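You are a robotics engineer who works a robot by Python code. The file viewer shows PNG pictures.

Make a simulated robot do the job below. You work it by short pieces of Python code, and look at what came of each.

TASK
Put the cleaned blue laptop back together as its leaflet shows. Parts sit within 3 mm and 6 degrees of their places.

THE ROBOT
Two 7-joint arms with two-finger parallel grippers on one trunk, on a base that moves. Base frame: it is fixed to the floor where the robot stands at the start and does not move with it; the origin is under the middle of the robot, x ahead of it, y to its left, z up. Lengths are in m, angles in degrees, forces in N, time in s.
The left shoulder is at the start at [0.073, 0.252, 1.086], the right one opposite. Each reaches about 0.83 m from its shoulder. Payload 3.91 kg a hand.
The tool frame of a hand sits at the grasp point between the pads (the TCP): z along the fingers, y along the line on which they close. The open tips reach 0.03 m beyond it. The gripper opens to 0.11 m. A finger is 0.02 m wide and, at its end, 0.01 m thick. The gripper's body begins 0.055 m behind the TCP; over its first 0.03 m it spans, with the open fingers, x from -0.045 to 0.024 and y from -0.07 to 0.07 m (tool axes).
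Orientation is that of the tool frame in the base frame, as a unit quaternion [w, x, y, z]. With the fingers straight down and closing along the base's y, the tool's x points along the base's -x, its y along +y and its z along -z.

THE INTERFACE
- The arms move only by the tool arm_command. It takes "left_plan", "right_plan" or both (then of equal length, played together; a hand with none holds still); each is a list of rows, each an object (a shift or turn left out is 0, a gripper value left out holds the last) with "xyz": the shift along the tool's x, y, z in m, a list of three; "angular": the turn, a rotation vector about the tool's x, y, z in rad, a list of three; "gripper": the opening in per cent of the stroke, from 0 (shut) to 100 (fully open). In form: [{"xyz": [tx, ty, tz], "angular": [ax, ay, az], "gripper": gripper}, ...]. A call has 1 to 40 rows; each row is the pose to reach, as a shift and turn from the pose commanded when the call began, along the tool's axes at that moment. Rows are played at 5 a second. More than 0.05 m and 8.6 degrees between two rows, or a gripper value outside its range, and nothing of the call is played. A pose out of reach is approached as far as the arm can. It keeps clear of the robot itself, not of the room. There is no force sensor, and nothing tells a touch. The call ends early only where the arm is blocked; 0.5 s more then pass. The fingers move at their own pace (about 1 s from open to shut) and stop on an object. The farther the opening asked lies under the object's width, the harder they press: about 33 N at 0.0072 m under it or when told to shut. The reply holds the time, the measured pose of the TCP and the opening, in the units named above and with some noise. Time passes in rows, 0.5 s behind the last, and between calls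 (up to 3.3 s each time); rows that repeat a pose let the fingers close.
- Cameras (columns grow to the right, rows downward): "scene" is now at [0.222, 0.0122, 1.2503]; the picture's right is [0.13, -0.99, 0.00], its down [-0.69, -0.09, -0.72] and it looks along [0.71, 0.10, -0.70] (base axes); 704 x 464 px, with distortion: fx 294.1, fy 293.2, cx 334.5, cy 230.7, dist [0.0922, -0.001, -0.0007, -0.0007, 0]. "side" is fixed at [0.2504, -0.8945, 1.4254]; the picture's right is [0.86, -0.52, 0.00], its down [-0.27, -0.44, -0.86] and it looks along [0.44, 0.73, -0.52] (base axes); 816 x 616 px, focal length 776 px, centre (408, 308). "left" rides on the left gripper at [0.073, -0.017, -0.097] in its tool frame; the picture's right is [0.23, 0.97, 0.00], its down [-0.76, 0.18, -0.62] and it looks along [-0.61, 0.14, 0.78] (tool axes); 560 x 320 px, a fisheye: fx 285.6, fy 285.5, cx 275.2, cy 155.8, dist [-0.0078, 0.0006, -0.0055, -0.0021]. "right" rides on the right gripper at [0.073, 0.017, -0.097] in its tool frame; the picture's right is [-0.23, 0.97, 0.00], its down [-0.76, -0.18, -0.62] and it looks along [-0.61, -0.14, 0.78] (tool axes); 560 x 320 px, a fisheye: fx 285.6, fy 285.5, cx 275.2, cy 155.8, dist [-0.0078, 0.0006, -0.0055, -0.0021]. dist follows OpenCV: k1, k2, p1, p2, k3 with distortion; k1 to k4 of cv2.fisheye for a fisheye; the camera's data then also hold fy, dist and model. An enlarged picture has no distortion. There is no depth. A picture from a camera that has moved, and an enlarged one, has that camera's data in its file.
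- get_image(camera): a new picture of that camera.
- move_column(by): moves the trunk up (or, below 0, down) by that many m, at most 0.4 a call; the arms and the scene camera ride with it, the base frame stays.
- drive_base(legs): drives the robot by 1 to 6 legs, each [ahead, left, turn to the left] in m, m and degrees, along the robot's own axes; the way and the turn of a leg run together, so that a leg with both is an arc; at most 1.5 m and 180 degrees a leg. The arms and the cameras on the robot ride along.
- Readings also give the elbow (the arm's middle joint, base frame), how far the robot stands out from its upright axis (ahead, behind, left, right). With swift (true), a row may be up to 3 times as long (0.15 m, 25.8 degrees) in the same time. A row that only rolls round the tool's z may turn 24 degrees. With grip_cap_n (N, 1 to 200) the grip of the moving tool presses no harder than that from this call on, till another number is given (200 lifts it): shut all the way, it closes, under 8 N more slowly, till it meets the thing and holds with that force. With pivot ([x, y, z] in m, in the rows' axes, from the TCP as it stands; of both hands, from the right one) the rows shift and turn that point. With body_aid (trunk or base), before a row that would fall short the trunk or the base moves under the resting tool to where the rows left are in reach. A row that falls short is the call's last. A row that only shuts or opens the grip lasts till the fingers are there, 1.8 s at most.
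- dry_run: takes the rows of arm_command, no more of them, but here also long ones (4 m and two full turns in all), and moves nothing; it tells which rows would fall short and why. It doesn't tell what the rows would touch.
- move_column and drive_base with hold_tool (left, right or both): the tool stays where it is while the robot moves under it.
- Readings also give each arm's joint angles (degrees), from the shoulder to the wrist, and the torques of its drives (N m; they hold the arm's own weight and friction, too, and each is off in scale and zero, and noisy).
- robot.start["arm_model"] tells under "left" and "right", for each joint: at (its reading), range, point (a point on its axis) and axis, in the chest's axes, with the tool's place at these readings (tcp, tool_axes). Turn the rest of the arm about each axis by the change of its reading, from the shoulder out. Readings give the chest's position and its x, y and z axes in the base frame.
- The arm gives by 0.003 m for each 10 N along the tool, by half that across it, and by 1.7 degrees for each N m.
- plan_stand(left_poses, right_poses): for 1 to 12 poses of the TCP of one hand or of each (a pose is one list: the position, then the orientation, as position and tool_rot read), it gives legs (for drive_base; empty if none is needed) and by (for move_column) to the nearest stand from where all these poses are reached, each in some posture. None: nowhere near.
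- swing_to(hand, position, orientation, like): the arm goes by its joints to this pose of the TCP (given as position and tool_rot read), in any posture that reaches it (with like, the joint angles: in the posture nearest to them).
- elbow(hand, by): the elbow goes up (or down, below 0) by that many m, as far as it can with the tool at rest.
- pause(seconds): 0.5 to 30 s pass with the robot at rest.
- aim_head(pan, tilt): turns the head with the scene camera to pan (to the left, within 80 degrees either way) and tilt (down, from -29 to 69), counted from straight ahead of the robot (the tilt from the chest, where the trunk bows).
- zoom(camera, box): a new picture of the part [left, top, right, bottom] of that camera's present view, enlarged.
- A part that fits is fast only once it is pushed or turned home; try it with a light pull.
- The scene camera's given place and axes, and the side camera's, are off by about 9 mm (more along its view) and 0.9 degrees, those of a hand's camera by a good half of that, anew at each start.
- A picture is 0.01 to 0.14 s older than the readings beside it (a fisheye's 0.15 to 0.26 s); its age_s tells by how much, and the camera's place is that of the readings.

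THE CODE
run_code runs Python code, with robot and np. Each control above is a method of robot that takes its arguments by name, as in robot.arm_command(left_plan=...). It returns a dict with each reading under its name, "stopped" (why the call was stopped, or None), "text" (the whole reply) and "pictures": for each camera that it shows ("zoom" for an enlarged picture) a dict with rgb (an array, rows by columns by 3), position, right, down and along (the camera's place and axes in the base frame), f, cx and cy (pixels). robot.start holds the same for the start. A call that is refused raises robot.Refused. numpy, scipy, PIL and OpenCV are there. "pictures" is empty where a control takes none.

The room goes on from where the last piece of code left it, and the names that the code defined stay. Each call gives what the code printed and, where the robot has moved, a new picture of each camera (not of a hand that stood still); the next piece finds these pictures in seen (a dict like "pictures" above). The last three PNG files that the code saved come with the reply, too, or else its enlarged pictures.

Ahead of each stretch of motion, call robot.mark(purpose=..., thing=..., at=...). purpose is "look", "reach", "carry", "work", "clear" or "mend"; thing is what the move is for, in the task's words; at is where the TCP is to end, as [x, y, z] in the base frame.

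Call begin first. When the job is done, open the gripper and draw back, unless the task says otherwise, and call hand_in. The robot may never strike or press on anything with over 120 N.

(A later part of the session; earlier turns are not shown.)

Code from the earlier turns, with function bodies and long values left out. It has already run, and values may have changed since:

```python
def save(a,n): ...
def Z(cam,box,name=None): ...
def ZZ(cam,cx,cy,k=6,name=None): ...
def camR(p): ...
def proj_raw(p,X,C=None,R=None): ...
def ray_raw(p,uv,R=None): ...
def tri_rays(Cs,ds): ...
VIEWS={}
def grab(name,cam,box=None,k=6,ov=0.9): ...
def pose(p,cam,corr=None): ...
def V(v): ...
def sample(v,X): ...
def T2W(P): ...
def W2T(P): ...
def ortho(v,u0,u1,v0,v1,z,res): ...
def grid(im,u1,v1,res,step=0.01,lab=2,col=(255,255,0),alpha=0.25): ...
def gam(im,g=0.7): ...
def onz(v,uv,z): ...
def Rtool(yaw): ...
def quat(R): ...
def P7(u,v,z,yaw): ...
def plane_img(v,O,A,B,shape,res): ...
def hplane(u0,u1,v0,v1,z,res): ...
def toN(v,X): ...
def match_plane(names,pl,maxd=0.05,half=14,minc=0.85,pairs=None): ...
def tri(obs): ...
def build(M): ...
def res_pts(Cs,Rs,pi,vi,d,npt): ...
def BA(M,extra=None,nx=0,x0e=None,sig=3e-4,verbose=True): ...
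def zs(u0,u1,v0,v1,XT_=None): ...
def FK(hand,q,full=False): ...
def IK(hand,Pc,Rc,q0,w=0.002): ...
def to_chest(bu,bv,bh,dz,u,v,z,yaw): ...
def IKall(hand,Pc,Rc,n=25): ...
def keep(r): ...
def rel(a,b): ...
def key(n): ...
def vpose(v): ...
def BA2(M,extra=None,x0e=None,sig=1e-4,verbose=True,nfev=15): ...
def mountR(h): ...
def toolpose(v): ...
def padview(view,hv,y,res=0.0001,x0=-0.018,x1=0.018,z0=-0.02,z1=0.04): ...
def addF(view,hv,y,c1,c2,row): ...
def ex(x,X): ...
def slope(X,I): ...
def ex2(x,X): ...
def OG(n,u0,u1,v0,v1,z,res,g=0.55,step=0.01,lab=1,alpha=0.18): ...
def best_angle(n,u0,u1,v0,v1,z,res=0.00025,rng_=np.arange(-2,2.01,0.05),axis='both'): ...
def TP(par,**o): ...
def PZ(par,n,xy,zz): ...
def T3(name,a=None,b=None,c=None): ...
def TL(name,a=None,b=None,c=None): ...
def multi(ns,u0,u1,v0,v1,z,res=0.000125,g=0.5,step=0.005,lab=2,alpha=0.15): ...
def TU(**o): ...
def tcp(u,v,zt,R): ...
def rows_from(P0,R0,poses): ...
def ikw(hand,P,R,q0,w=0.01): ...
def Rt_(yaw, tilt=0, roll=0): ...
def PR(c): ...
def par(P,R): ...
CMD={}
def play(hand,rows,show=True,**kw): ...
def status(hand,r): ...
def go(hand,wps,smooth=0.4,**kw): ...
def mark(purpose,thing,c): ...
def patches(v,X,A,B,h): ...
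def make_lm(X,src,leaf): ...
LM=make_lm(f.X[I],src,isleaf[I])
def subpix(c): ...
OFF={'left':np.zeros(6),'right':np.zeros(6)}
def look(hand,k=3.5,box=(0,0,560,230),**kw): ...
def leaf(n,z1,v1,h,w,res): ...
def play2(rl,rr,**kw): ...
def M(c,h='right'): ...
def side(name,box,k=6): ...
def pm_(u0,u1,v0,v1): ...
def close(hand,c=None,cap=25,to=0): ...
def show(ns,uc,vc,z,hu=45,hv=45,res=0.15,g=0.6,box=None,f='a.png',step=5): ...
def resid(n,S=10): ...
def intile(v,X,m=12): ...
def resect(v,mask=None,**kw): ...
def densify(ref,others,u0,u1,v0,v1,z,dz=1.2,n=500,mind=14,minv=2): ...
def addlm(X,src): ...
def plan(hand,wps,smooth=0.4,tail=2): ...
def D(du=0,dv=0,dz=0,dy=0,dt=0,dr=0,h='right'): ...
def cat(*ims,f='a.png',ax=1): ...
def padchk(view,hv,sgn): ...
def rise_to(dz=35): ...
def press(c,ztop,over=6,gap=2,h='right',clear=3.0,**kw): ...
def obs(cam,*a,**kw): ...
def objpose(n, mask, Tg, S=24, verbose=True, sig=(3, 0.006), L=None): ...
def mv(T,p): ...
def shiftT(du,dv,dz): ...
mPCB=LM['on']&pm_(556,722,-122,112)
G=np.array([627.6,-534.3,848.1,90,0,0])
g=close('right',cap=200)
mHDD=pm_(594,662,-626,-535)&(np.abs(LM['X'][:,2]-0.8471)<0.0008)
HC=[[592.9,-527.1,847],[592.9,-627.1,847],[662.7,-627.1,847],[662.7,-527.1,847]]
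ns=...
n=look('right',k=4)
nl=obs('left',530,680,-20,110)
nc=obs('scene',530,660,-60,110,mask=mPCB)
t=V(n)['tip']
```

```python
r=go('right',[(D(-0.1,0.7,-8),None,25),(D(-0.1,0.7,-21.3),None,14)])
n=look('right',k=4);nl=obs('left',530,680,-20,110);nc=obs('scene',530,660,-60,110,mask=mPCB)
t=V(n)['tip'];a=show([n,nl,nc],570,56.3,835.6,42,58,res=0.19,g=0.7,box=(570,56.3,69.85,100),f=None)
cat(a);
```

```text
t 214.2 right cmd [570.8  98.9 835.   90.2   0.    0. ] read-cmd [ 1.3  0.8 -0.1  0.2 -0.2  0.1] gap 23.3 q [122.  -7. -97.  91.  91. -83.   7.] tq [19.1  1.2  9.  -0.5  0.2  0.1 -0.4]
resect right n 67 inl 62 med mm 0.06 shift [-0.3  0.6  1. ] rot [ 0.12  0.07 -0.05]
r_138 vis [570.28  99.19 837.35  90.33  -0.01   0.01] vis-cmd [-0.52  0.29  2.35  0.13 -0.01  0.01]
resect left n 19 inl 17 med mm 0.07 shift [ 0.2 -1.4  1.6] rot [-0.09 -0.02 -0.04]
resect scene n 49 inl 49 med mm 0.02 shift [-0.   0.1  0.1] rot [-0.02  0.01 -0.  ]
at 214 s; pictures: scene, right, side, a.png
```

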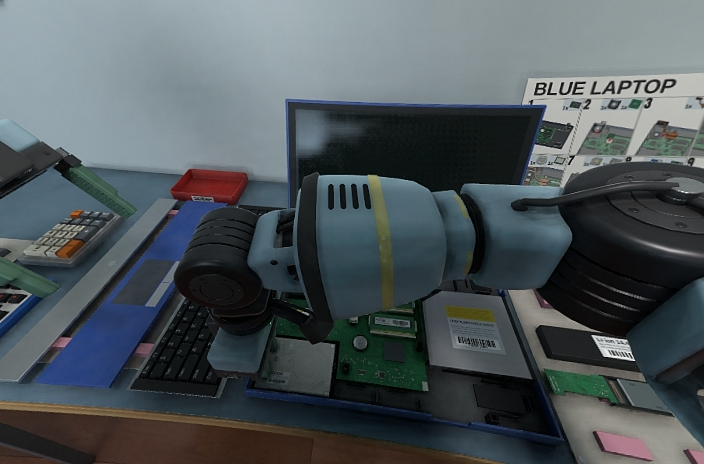

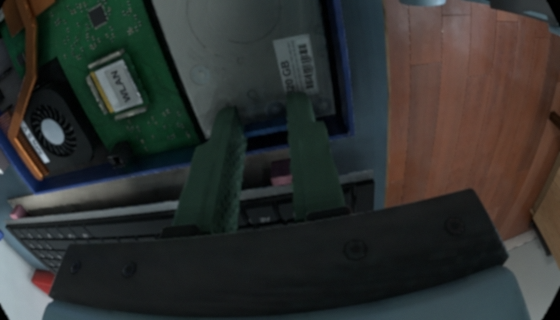

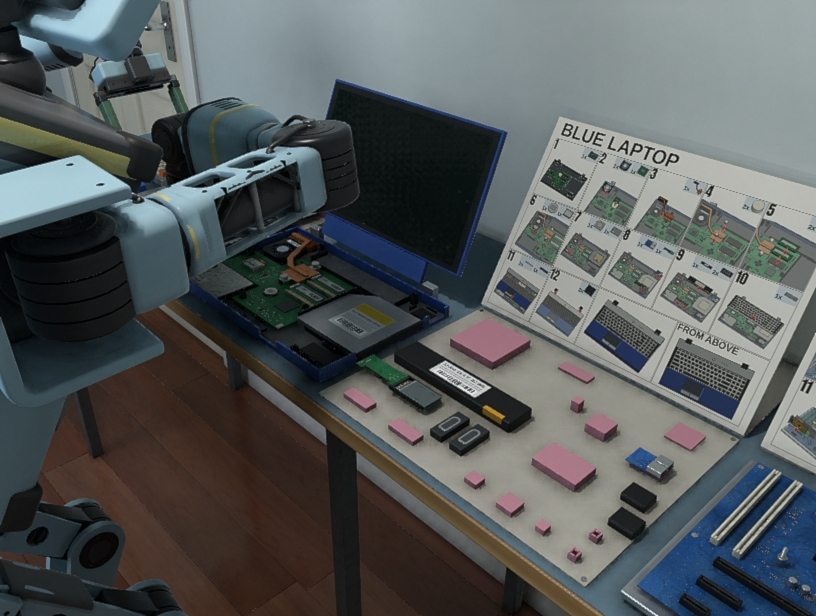

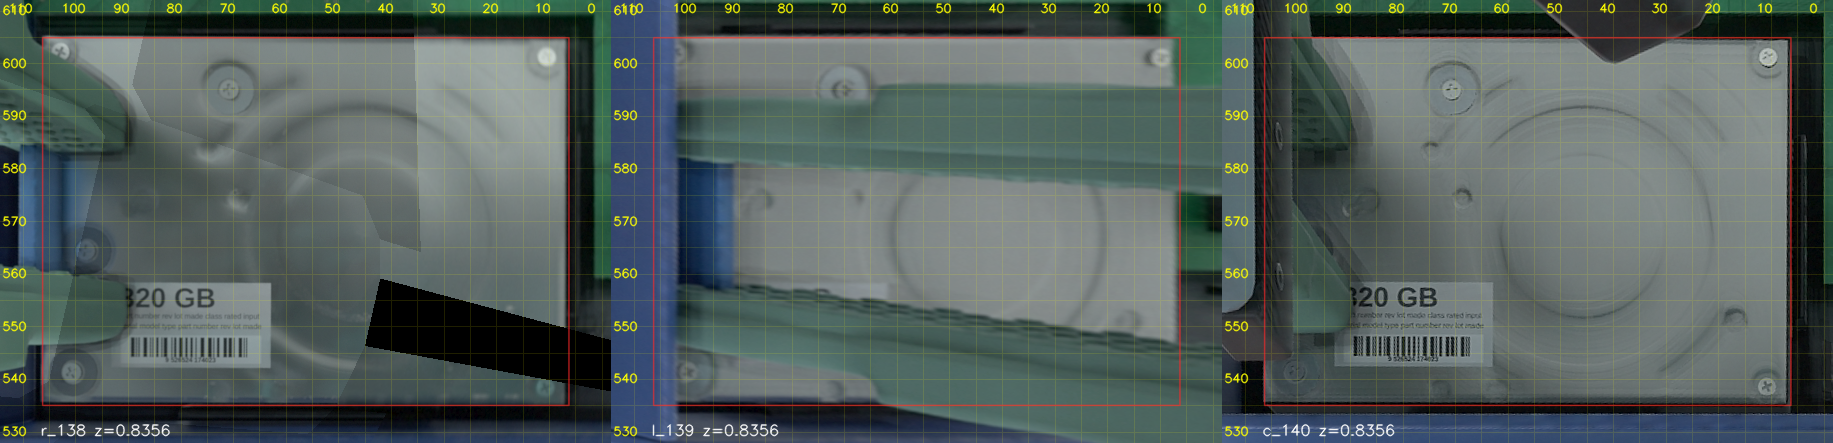

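```python
mark('clear','hard disk',D(dz=12))
r=play('right',np.array([np.r_[CMD['right'],32]]),show=False)
OFF['right']=np.array([-0.5,0.5,1.9,0,0,0])
mark('work','hard disk',[570,56,836.3,90])
r=go('right',[(M([570.2,96,850,90]),32,50),(M([570,56,848,90]),4,80),(M([570,56,839,90]),4,40),(M([570,56,832,90]),4,14)],tail=1)
n=look('right',k=4,box=(0,0,420,200))
a=show(['scene1','side0','r_109'],745,-232,828.1,32,36,res=0.125,f=None,g=0.5)
ns=obs('side',680,720,-670,-615)
b=show(['r_2',ns,'scene0'],700.5,-641.5,834.5,24,36,res=0.125,f=None,g=0.7)
cat(a,b,ax=0);
```

```text
t 217.3 right cmd [570.5  55.5 830.1  90.    0.    0. ] read-cmd [-0.2  0.4  4.9 -0.   0.1  0.2] gap 4.6 q [123.   0. -98. 100.  91. -82.   9.] tq [15.4  0.9  5.3 -0.3  0.2  0.4 -0.4]
resect right n 84 inl 83 med mm 0.03 shift [-0.4 -0.3 -0.1] rot [0.15 0.01 0.02]
r_141 vis [569.4   55.11 836.54  89.95   0.07   0.17] vis-cmd [-1.1  -0.39  6.44 -0.05  0.07  0.17]
at 217 s; pictures: scene, right, side, a.png
```

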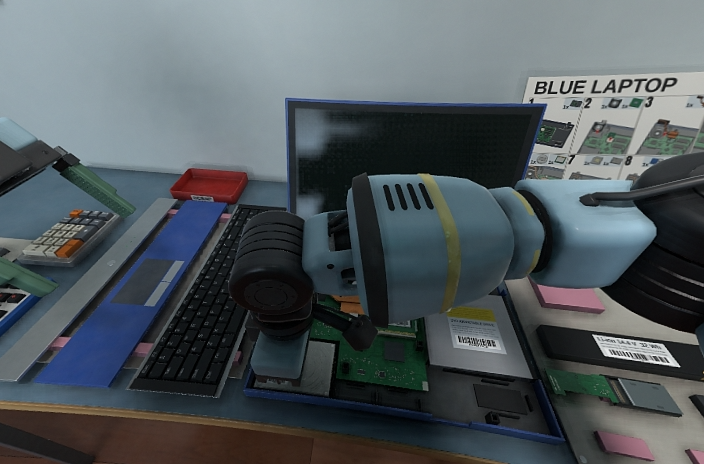

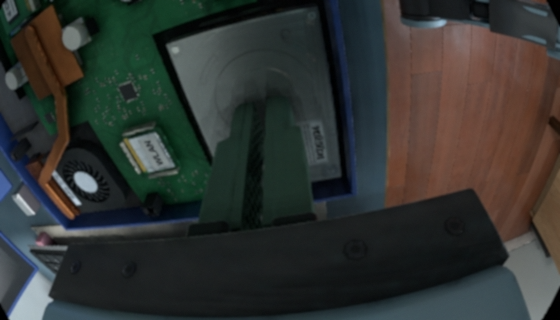

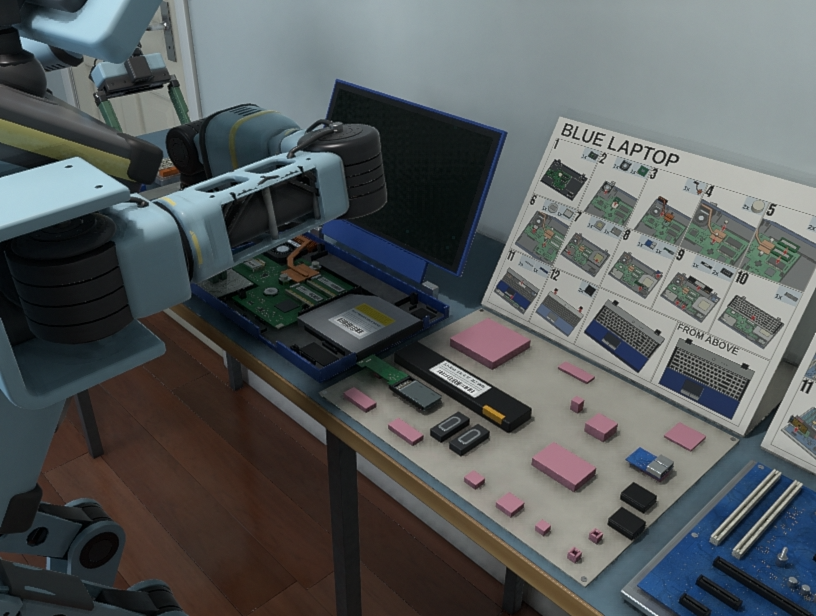

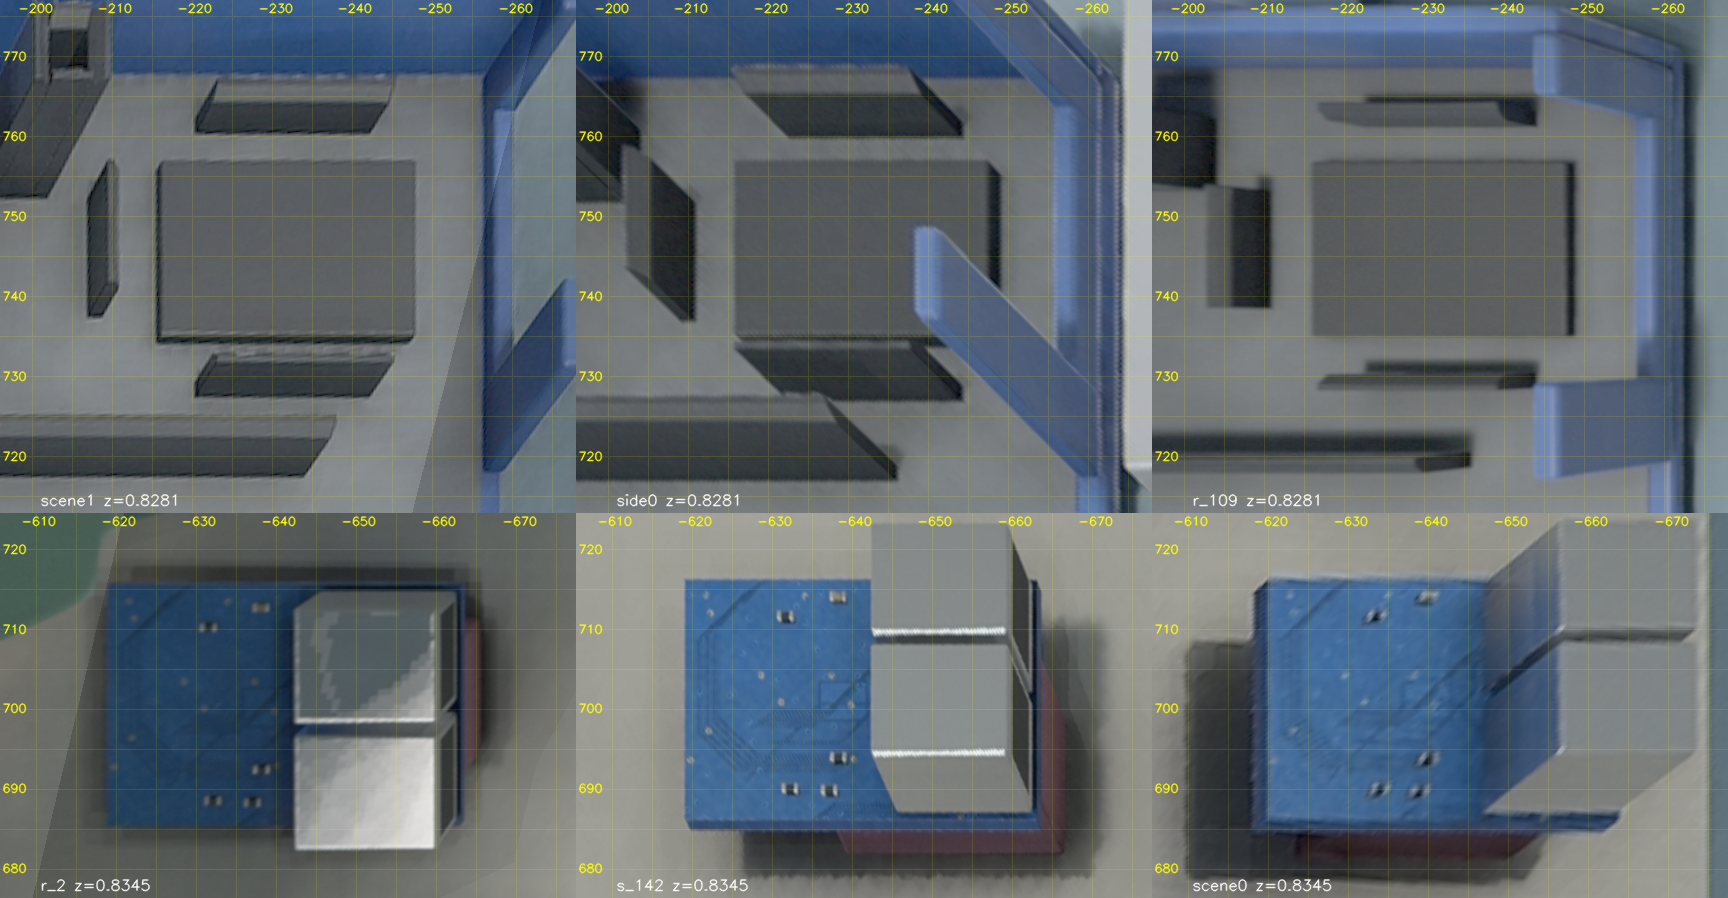

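```python
a=robot.get_image(camera='scene')['pictures']['scene']['rgb'];b=robot.get_image(camera='side')['pictures']['side']['rgb'];c=robot.get_image(camera='left')['pictures']['left']['rgb']
save(a,'a.png');save(b,'b.png');save(c,'c.png')
```

```text
at 217 s; pictures: a.png, b.png, c.png
```

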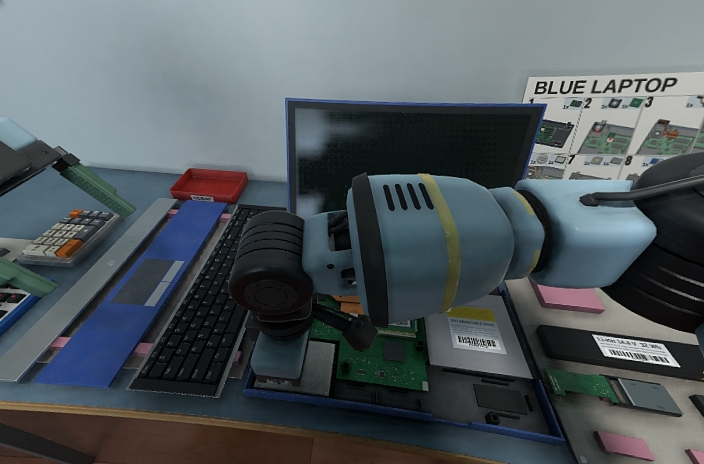

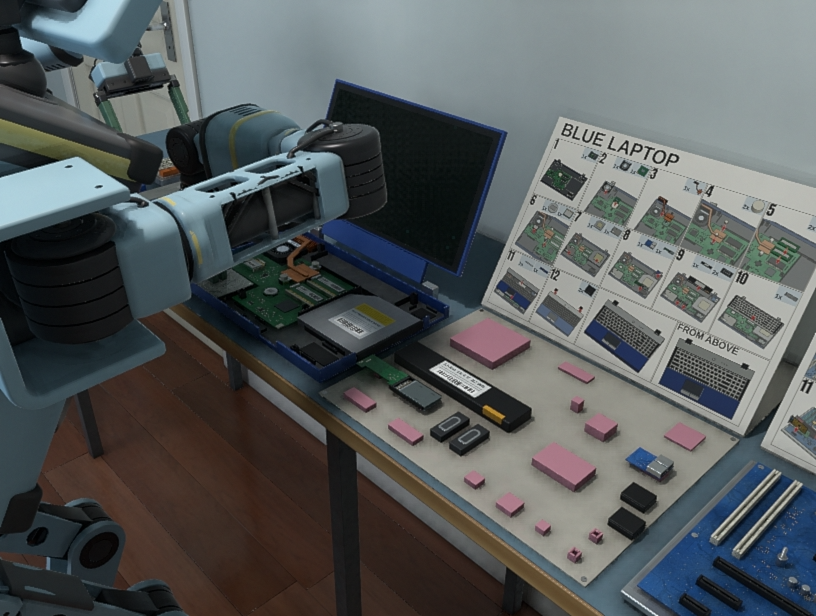

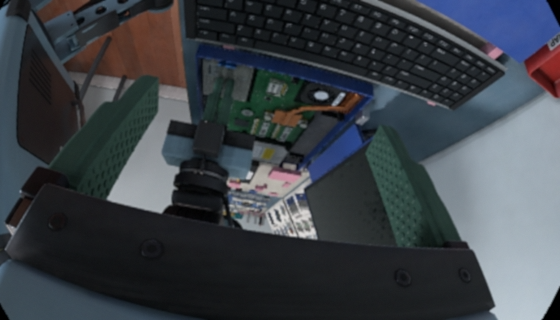

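```python
p1=ZZ('side',640,275,8)['rgb'];p2=ZZ('side',695,295,8)['rgb'];p3=ZZ('side',545,305,7)['rgb']
save(p1,'a.png');save(p2,'b.png');save(p3,'c.png');print(list(VIEWS))
```

```text
['side0', 'scene0', 'left0', 'right0', 'side1', 'scene1', 'left1', 'right1', 'r_1', 'r_2', 's2', 'r_3', 'r_4', 'l_5', 'c_6', 's_7', 'r_8', 'l_9', 'r_10', 'c_11', 's_12', 'r_13', 'l_14', 'c_15', 'r_16', 'l_17', 'c_18', 's_hs', 's_19', 's_20', 'r_21', 's_22', 'r_23', 's_24', 'r_25', 's_26', 'c_27', 'r_28', 'c_29', 'l_30', 'r_31', 'l_32', 'c_33', 's_34', 'r_35', 'l_36', 'c_37', 'l_38', 'r_39', 'l_40', 'c_41', 's_42', 'r_43', 's_44', 'r_45', 'l_46', 's_47', 'r_48', 'l_49', 's_50', 'r_51', 'l_52', 's_53', 'r_54', 'r_55', 'r_56', 's_57', 'l_58', 'c_59', 'r_60', 'l_61', 'r_62', 'r_63', 'r_64', 'l_65', 'c_66', 'r_67', 'l_68', 'c_69', 'l_70', 'c_71', 'r_72', 'l_73', 'r_74', 'l_75', 'c_76', 'r_77', 'l_78', 'c_79', 'l_80', 'c_81', 'l_82', 'c_83', 'r_84', 'l_85', 'c_86', 'r_87', 'l_88', 's_89', 'r_90', 'r_91', 'r_92', 'l_93', 'c_94', 'r_95', 's_96', 'r_97', 'l_98', 'c_99', 'r_100', 'c_101', 'l_102', 'c_103', 'r_104', 'r_105', 'l_106', 'c_107', 'r_108', 'r_109', 's_110', 'c_111', 'r_112', 'r_113', 'r_114', 'c_115', 'r_116', 's_117', 'r_118', 'c_119', 'l_120', 'r_121', 's_122', 's_123', 'r_124', 's_125', 'r_126', 'c_127', 'c_128', 's_129', 'c_130', 'r_131', 's_132', 'r_133', 's_134', 'r_135', 'l_136', 'c_137', 'r_138', 'l_139', 'c_140', 'r_141', 's_142']
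at 217 s; pictures: a.png, b.png, c.png
```

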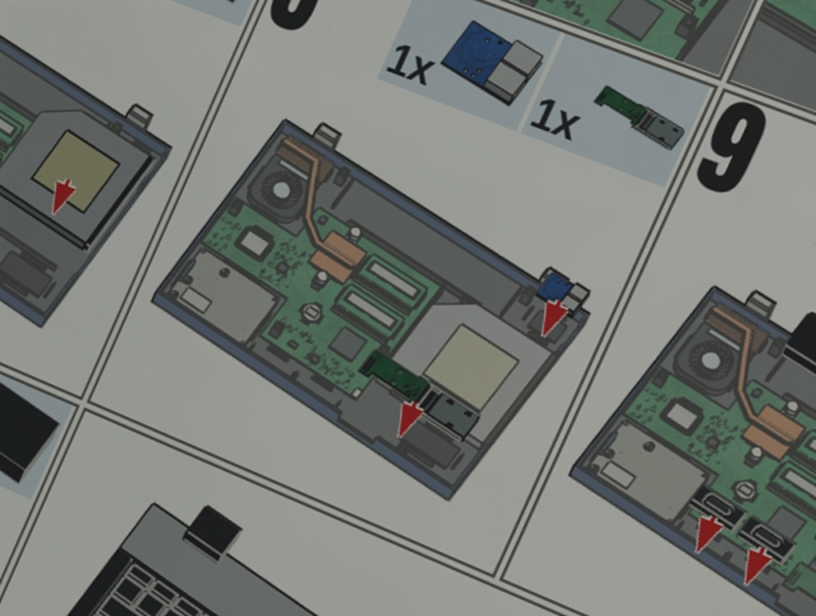

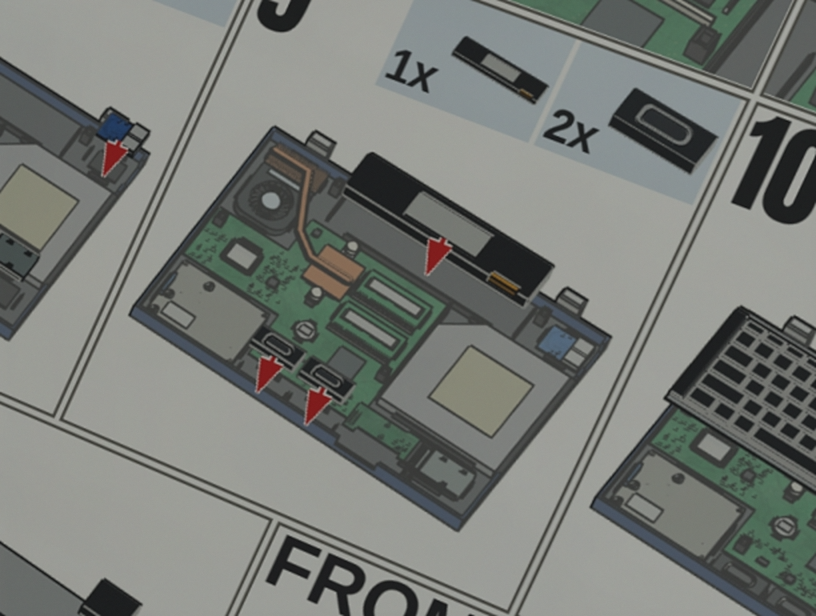

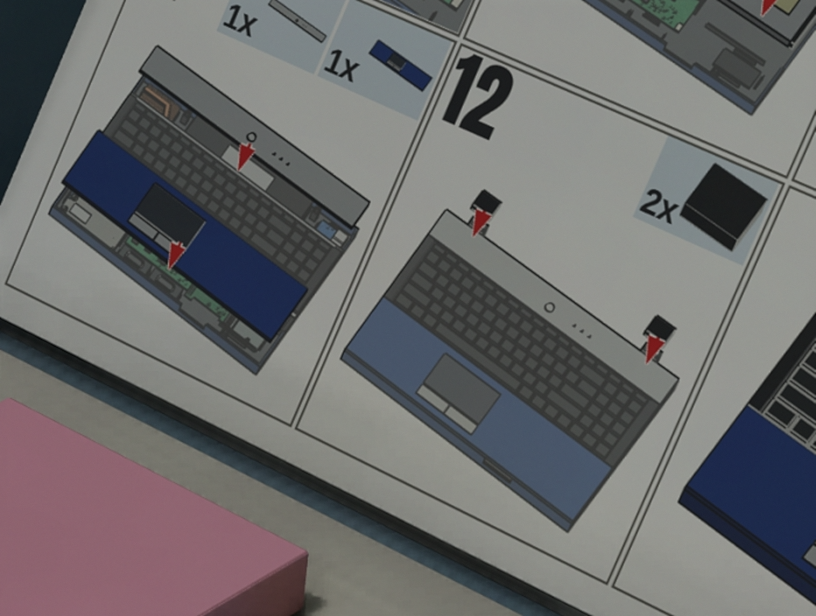

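```python
def seers(p,cams=None,maxd=1e9):
    X=T2W(np.array([p],float)/1000);out=[]
    for n,v in VIEWS.items():
        if not v.get('tiles'): continue
        if cams and v['cam'] not in cams: continue
        try:
            if intile(v,X)[0]:
                C,R=vpose(v);d=(W2T(C)*1000-p);out.append((n,int(np.linalg.norm(d)),d.round(0).astype(int).tolist()))
        except Exception as e: pass
    return sorted([o for o in out if o[1]<maxd],key=lambda o:o[1])
for o in seers([746,-232,830])[:25]: print(o)
print()
for o in seers([701,-641,835])[:12]: print(o)
```

```text
('r_121', 167, [-108, 9, 128])
('r_67', 178, [-77, 84, 138])
('r_118', 179, [-109, 10, 142])
('r_126', 181, [-79, -107, 123])
('r_124', 193, [-79, -126, 124])
('r_77', 199, [-119, 85, 135])
('r_109', 203, [-11, -137, 150])
('r_116', 203, [-7, -143, 144])
('r_54', 290, [-108, 236, 131])
('r_55', 290, [-108, 236, 132])
('r_39', 291, [-142, 217, 133])
('r_51', 291, [-108, 236, 134])
('r_48', 293, [-108, 236, 136])
('r_45', 296, [-107, 236, 144])
('r_74', 311, [-227, -165, 137])
('r_31', 317, [-108, 261, 145])
('r_62', 318, [-170, 235, 130])
('r_63', 318, [-170, 236, 130])
('r_60', 324, [-170, 236, 143])
('r_28', 330, [-70, -289, 144])
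('r_87', 331, [-205, 223, 135])
('r_64', 364, [-228, -250, 136])
('r_97', 385, [-174, 316, 137])
('r_10', 410, [-272, -273, 140])
('right1', 417, [-201, -70, 359])

('r_3', 142, [58, -30, 127])
('r_2', 171, [60, -71, 144])
('r_133', 175, [-93, 36, 144])
('r_131', 179, [-94, 37, 148])
('r_28', 185, [-25, 120, 139])
('r_43', 241, [-201, 1, 134])
('right1', 514, [-156, 339, 354])
('right0', 614, [-408, 293, 354])
('left0', 763, [-341, 600, 324])
('scene0', 879, [-485, 599, 423])
('side0', 933, [-656, -290, 598])
('s2', 933, [-656, -290, 598])
at 217 s; pictures: none, as the robot has not moved
```

```python
show(['r_121','r_67','r_109'],746,-228,828.1,hu=42,hv=38,res=0.14,g=0.5,box=(746,-232,30.2,44),f='a.png')
show(['r_3','r_133','r_131'],701,-641,834.5,hu=30,hv=36,res=0.14,g=0.6,box=(701.1,-641.2,30.2,44),f='b.png')
```

```text
at 217 s; pictures: a.png, b.png
```

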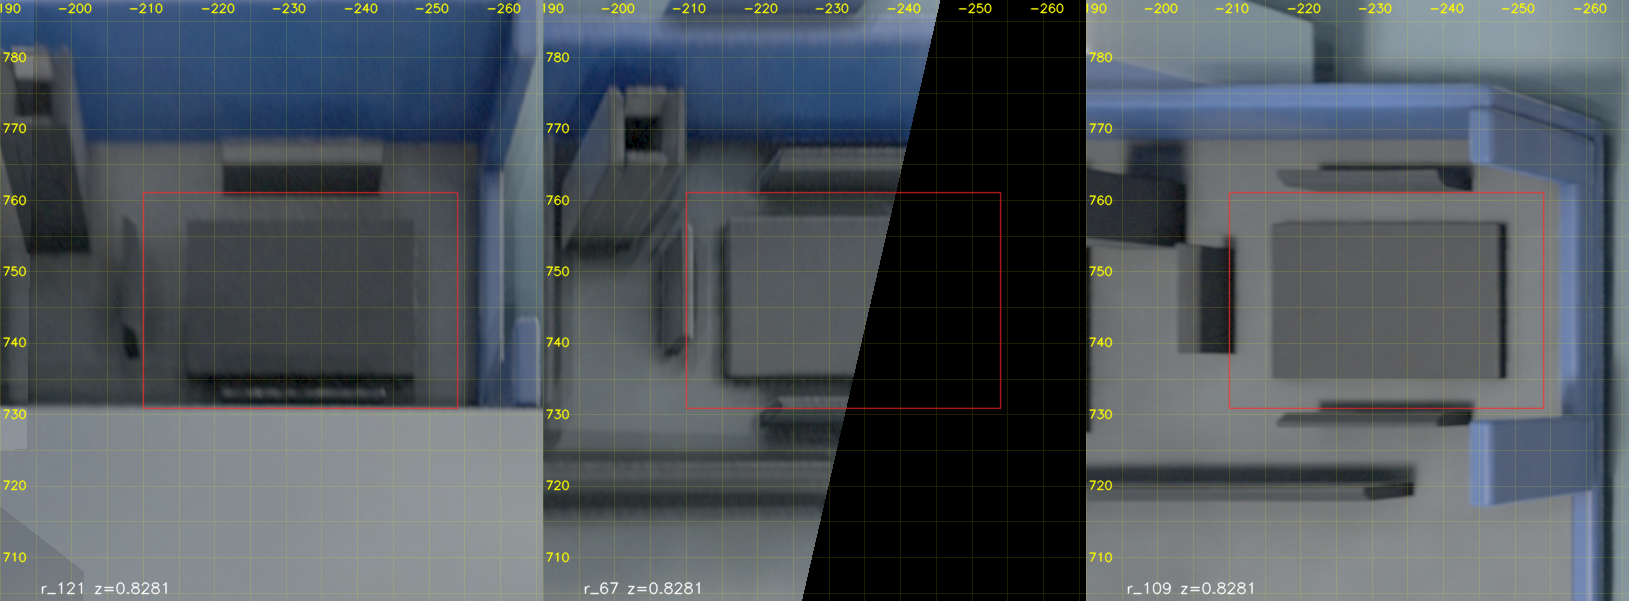

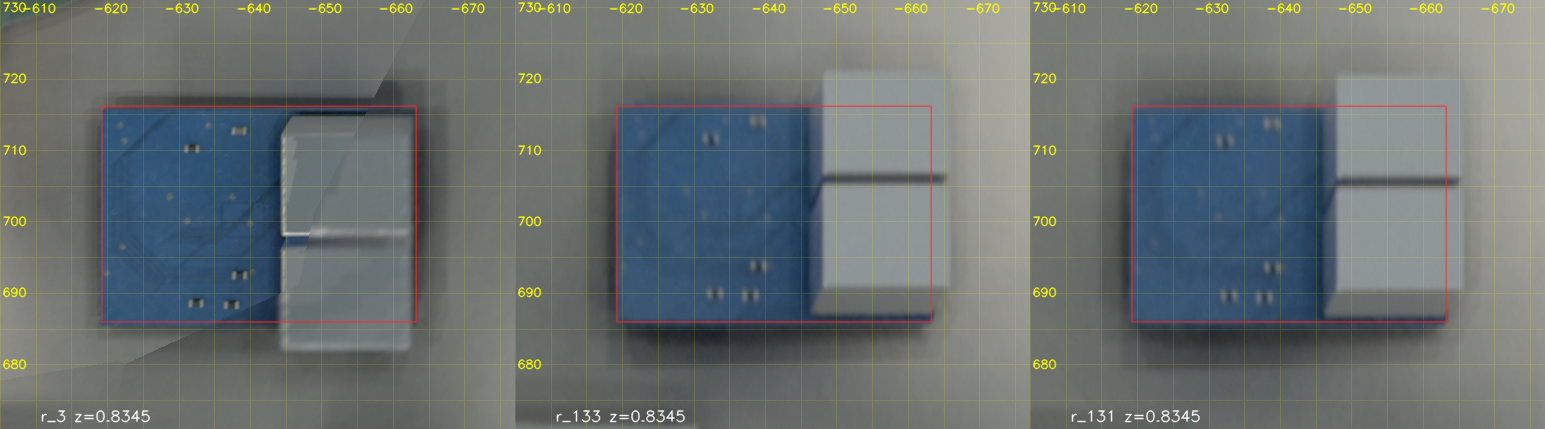

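```python
OFF['right']=np.array([-0.5,0.3,1.9,0,0,0.])
hov=[700.5,-654.0,852,0,4,0]
mark('reach','USB board',[700.5,-654.0,836.2,0,4,0])
r=go('right',[(D(dz=25),None,70),(M([590,-20,900,80,0,0]),12,220),(M([690,-600,900,5,4,0]),32,260),(M([700.5,-654,875,0,4,0]),32,140),(M(hov),32,60)])
n=look('right')
show([n],701,-647,841.4,hu=32,hv=40,res=0.12,g=0.7,box=[(701,-654,28,17)],f='a.png')
```

```text
Traceback (most recent call last):
  File "code98", line 4, in <module>
    r=go('right',[(D(dz=25),None,70),(M([590,-20,900,80,0,0]),12,220),(M([690,-600,900,5,4,0]),32,260),(M([700.5,-654,875,0,4,0]),32,140),(M(hov),32,60)])
  File "code30", line 39, in go
    def go(hand,wps,smooth=0.4,**kw): return play(hand,plan(hand,wps,smooth),**kw)
                                             ~~~~^^^^^^^^^^^^^^^^^^^^^^^^^^^^^^^^^
  File "code30", line 31, in play
    r=keep(robot.arm_command(**{hand+'_plan':rows_from(P0,R0,pl)},**kw))
           ~~~~~~~~~~~~~~~~~^^^^^^^^^^^^^^^^^^^^^^^^^^^^^^^^^^^^^^^^^^^
Refused: row 7 steps farther than a row can; nothing moved
at 217 s; pictures: scene, side
```

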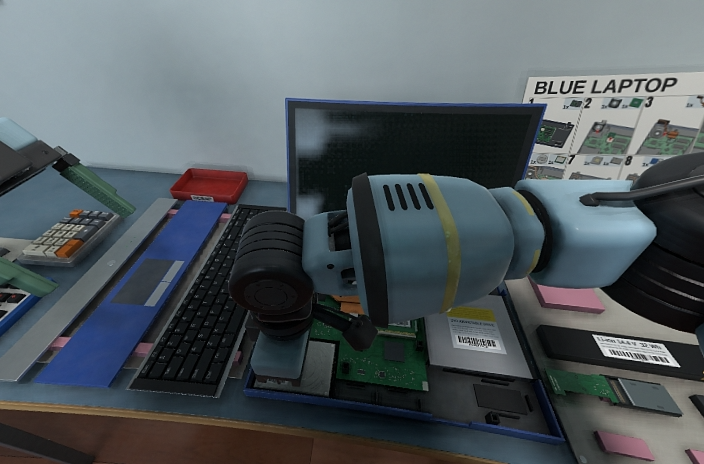

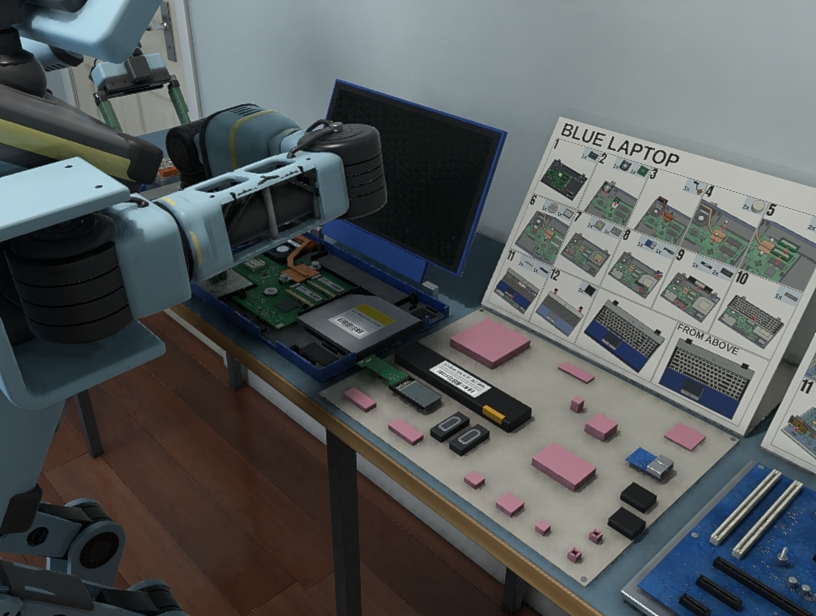

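```python
r=go('right',[(D(dz=25),None,70),(M([590,-20,900,80,0,0]),12,220),(M([690,-600,900,5,4,0]),32,230),(M([700.5,-654,875,0,4,0]),32,140),(M(hov),32,60)])
n=look('right')
show([n],701,-647,841.4,hu=32,hv=40,res=0.12,g=0.7,box=[(701,-654,28,17)],f='a.png')
```

```text
t 222.4 right cmd [ 701.  -654.3  850.1    0.     4.     0. ] read-cmd [-0.2  0.4 -0.6  0.1  0.1  0.2] gap 31.4 q [123.  71. -98.  64.  93. -81.  -8.] tq [16.   0.6  7.6 -0.4  0.2  0.2 -0.4]
resect right n 13 inl 13 med mm 0.04 shift [0.3 0.4 0.3] rot [-0.01 -0.01  0.09]
r_143 vis [ 700.67 -654.03  851.34    0.1     3.95    0.2 ] vis-cmd [-0.33  0.27  1.24  0.1  -0.05  0.2 ]
at 222 s; pictures: scene, right, side, a.png
```

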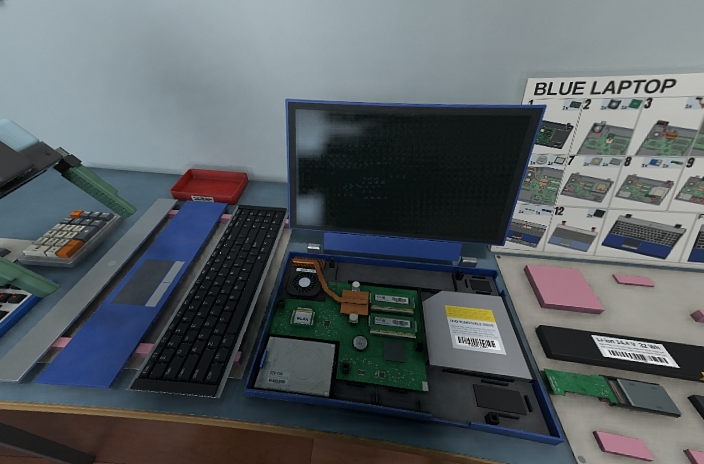

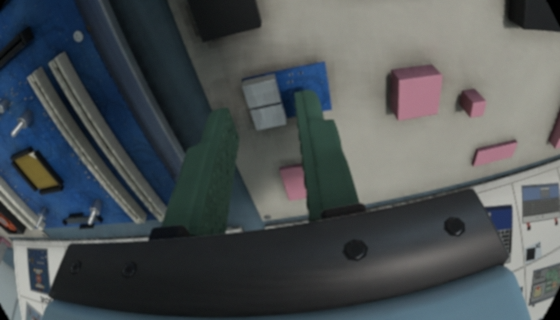

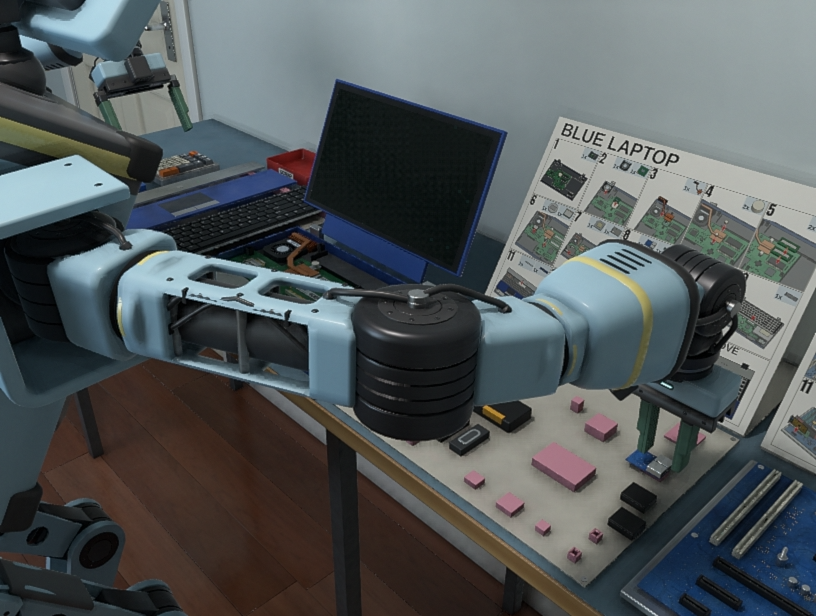

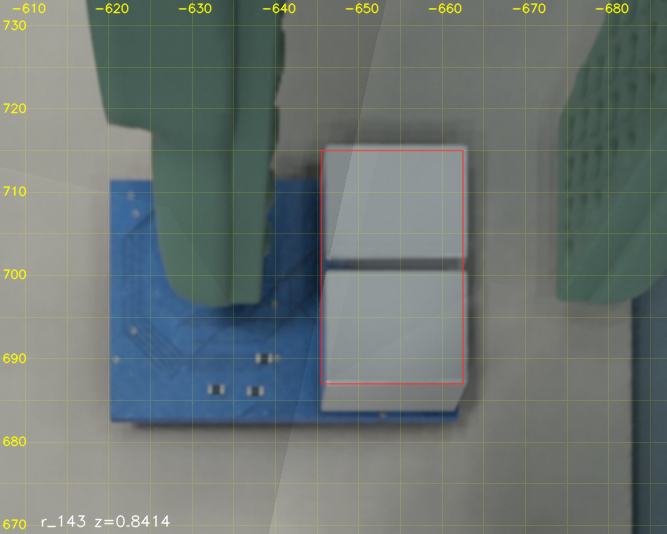

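```python
nc=obs('scene',520,790,-420,440,z=840,mask=None)
im=show([n,'r_3'],701,-643,834.5,hu=26,hv=32,res=0.1,g=0.7,box=[(701.1,-641.2,30.2,44)],f='a.png')
X=densify('r_143',['r_3','r_133','r_131'],686,716,-645,-619,834.5,dz=1.2,n=40,mind=10,minv=2)
print((W2T(X)*1000).round(1))
```

```text
resect scene n 453 inl 403 med mm 0.04 shift [-0.2 -0.2  0.1] rot [ 0.02 -0.01  0.01]
Traceback (most recent call last):
  File "code100", line 3, in <module>
    X=densify('r_143',['r_3','r_133','r_131'],686,716,-645,-619,834.5,dz=1.2,n=40,mind=10,minv=2)
  File "code40", line 27, in densify
    out=np.array(out);print(len(X),len(out),np.percentile(out[:,2]*1000,[10,50,90]));return out
                                                          ~~~^^^^^
IndexError: too many indices for array: array is 1-dimensional, but 2 were indexed
at 222 s; pictures: a.png
```

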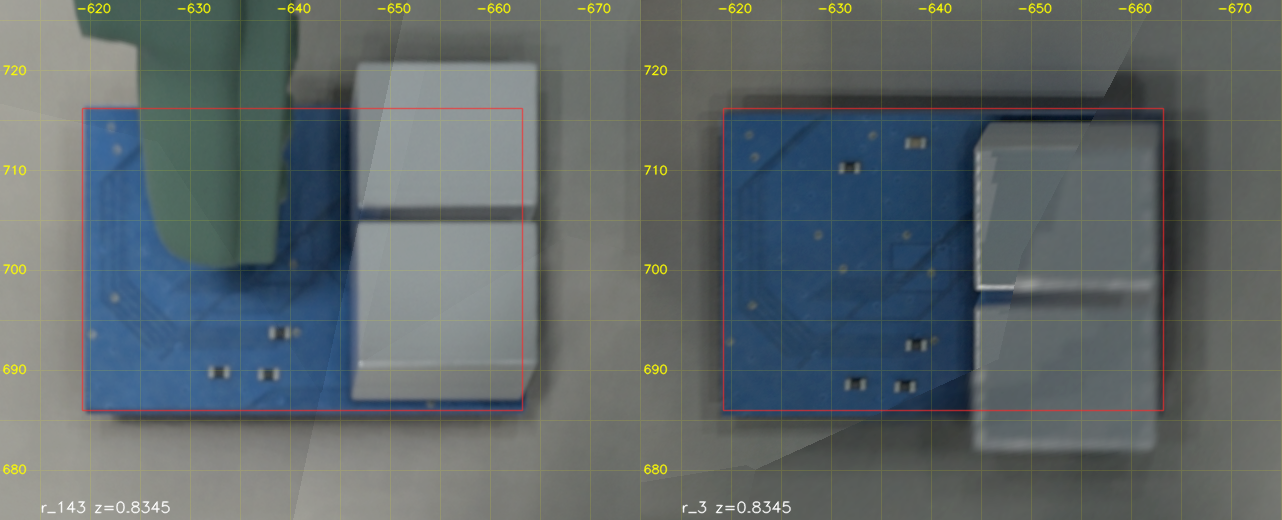

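```python
g=[700.6,-654.5,837.1,0,4,0]
go('right',[(M(g),25,30)],tail=1)
print('gap',close('right',cap=20))
ng=look('right')
show([ng],701,-643,835.1,hu=26,hv=32,res=0.1,g=0.7,box=[(700.9,-641.1,30,44)],f='a.png')
```

```text
t 224.3 right cmd [ 700.9 -654.8  835.9   -0.1    4.    -0.2] read-cmd [ 1.   0.6  0.9  0.3 -0.1  0.2] gap 25.1 q [121.  71. -98.  63.  94. -80.  -8.] tq [15.3  0.7  7.5 -0.7  0.2  0.2 -0.3]
t 225.2 right cmd [ 700.9 -654.8  835.9   -0.1    4.    -0.2] read-cmd [ 1.   0.7  0.8  0.3 -0.1  0.2] gap 16.4 q [121.  71. -98.  63.  94. -80.  -8.] tq [15.7  0.9  7.3 -0.7  0.3  0.2 -0.4]
gap 16.400000000000002
resect right n 11 inl 11 med mm 0.06 shift [-0.6  0.4  0.9] rot [ 0.05 -0.02 -0.02]
r_145 vis [ 700.72 -654.29  837.34    0.01    3.91   -0.16] vis-cmd [-0.21  0.48  1.48  0.1  -0.14  0.04]
at 225 s; pictures: scene, right, side, a.png
```

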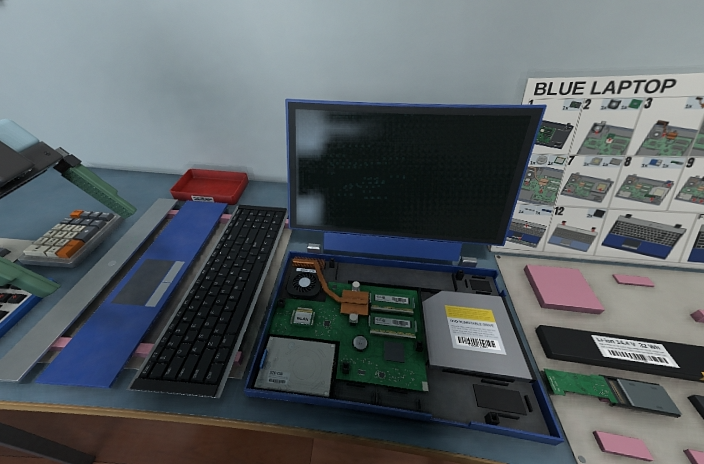

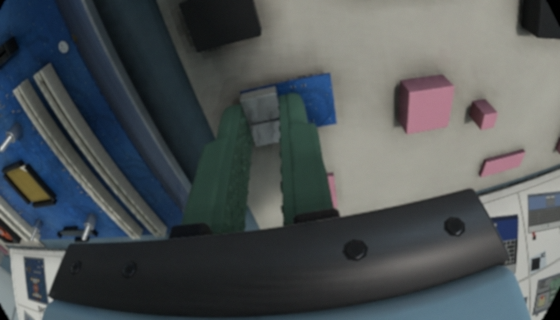

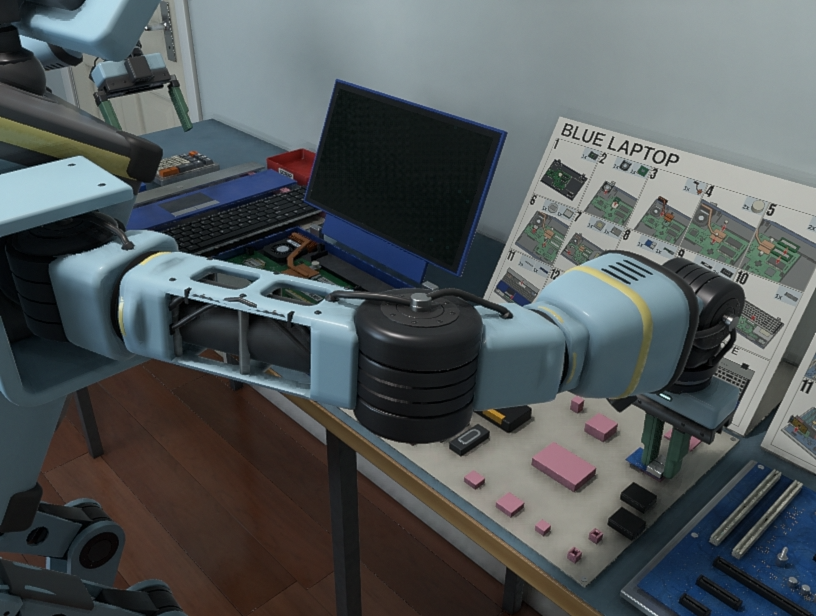

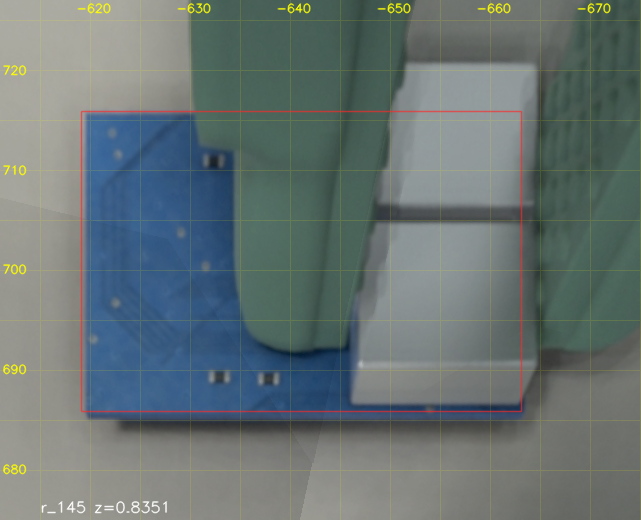

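```python
seat=[745.9,-245.0,831.9,0,3.91,-0.16]
mark('carry','USB board',seat)
OFF['right']=np.array([-0.4,0.6,1.6,0.1,-0.1,0.05])
h=list(seat);h[2]=841;h2=list(seat);h2[2]=868
r=go('right',[(D(dz=22),None,70),(M([708,-600,882,0,4,0]),None,200),(M([743,-275,882,0,4,0]),None,220),(M(h2),None,100),(M(h),None,50)])
n=look('right');print(r['right_finger_gap'])
zt=V(n)['tip'][2]
show([n],746,-232,zt-2.24,hu=30,hv=36,res=0.1,g=0.7,box=[(746,-232,30,44)],f='a.png')
show([n],746,-228,833,hu=36,hv=40,res=0.1,g=0.5,box=[(746,-232,30,44)],f='b.png')
```

```text
t 229.1 right cmd [ 746.3 -245.6  839.4   -0.1    4.    -0.2] read-cmd [-0.5  0.2 -1.   0.3 -0.1  0.2] gap 16.3 q [123.  40. -99.  95.  88. -80.  54.] tq [22.1  1.4  8.8 -0.4  0.2  0.1 -0.3]
resect right n 27 inl 26 med mm 0.05 shift [-0.1  0.9  0.3] rot [-0.03 -0.06 -0.06]
r_146 vis [ 745.02 -243.98  840.23    0.      3.9    -0.11] vis-cmd [-1.28  1.62  0.83  0.1  -0.11  0.1 ]
0.0163
at 229 s; pictures: scene, right, side, a.png, b.png
```

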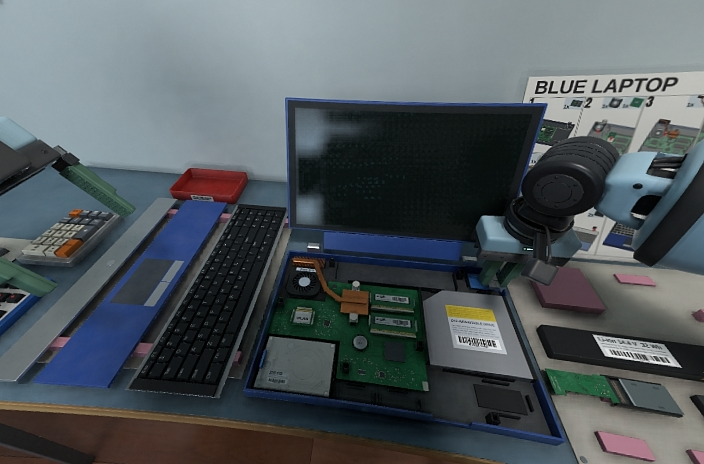

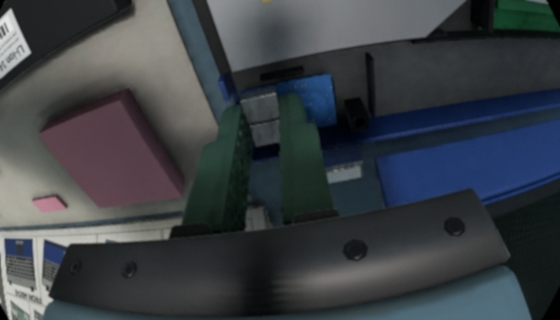

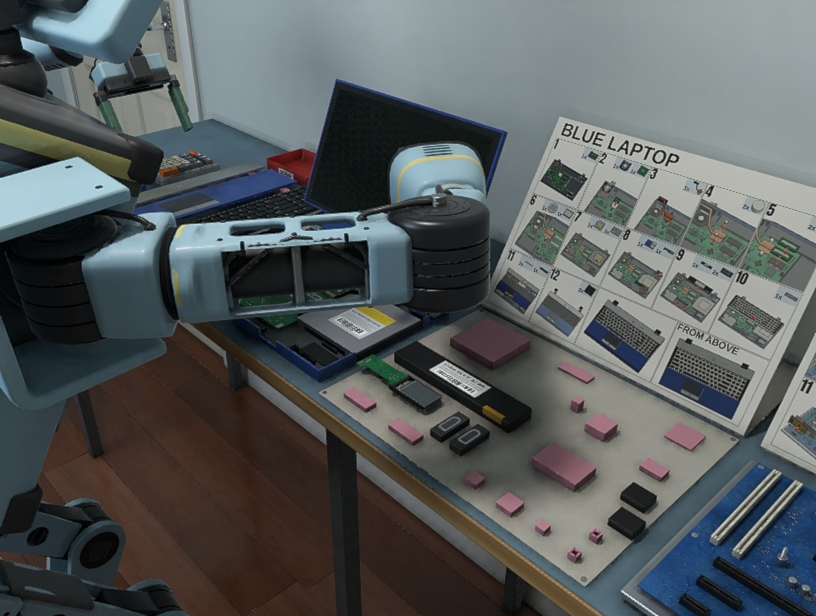

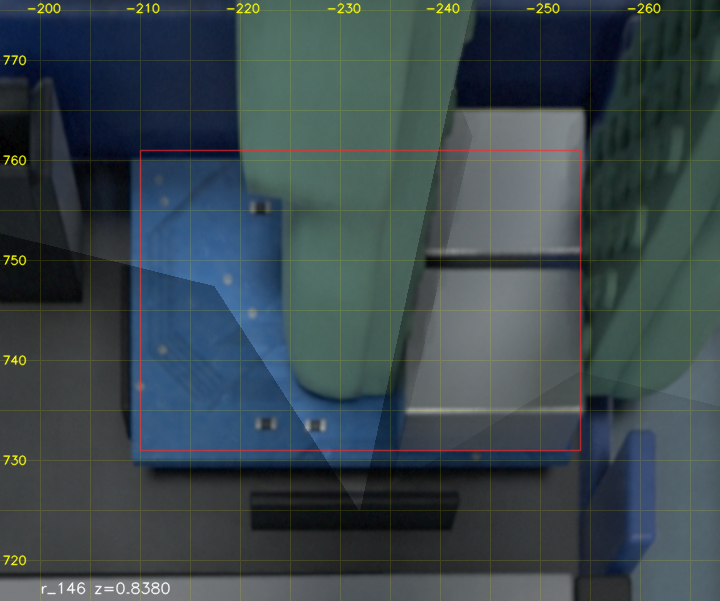

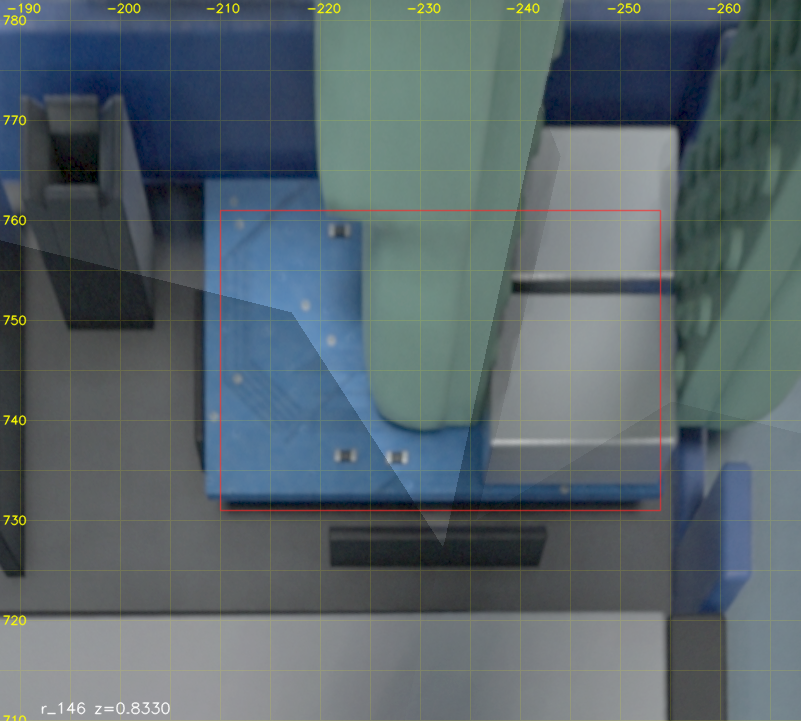

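```python
n=look('right')
nc=obs('scene',690,790,-275,-190,z=840,mask=None,res=False)
a=list(seat);a[2]=837.5;b=list(seat);b[2]=831.6
r=go('right',[(M(a),None,15),(M(b),None,10)],tail=1)
n=look('right');zt=V(n)['tip'][2]
show([n],746,-232,zt-2.24,hu=30,hv=36,res=0.1,g=0.6,box=[(746,-232,30,44)],f='a.png')
```

```text
resect right n 27 inl 26 med mm 0.05 shift [-0.1  0.8  0.3] rot [-0.03 -0.06 -0.05]
r_147 vis [ 745.01 -243.98  840.21    0.      3.9    -0.1 ] vis-cmd [-1.29  1.62  0.81  0.1  -0.11  0.11]
t 230.8 right cmd [ 747.2 -246.6  830.8   -0.1    4.    -0.3] read-cmd [-0.3  0.7  1.2  0.3 -0.1  0.1] gap 16.3 q [122.  40. -99.  94.  88. -80.  54.] tq [20.2  0.7  7.8 -0.7  0.2  0.1 -0.4]
resect right n 17 inl 16 med mm 0.04 shift [0.1 1.  0.6] rot [ 0.   -0.06 -0.06]
r_149 vis [ 745.99 -245.19  833.2    -0.01    3.9    -0.15] vis-cmd [-1.2   1.43  2.41  0.09 -0.12  0.11]
at 231 s; pictures: scene, right, side, a.png
```

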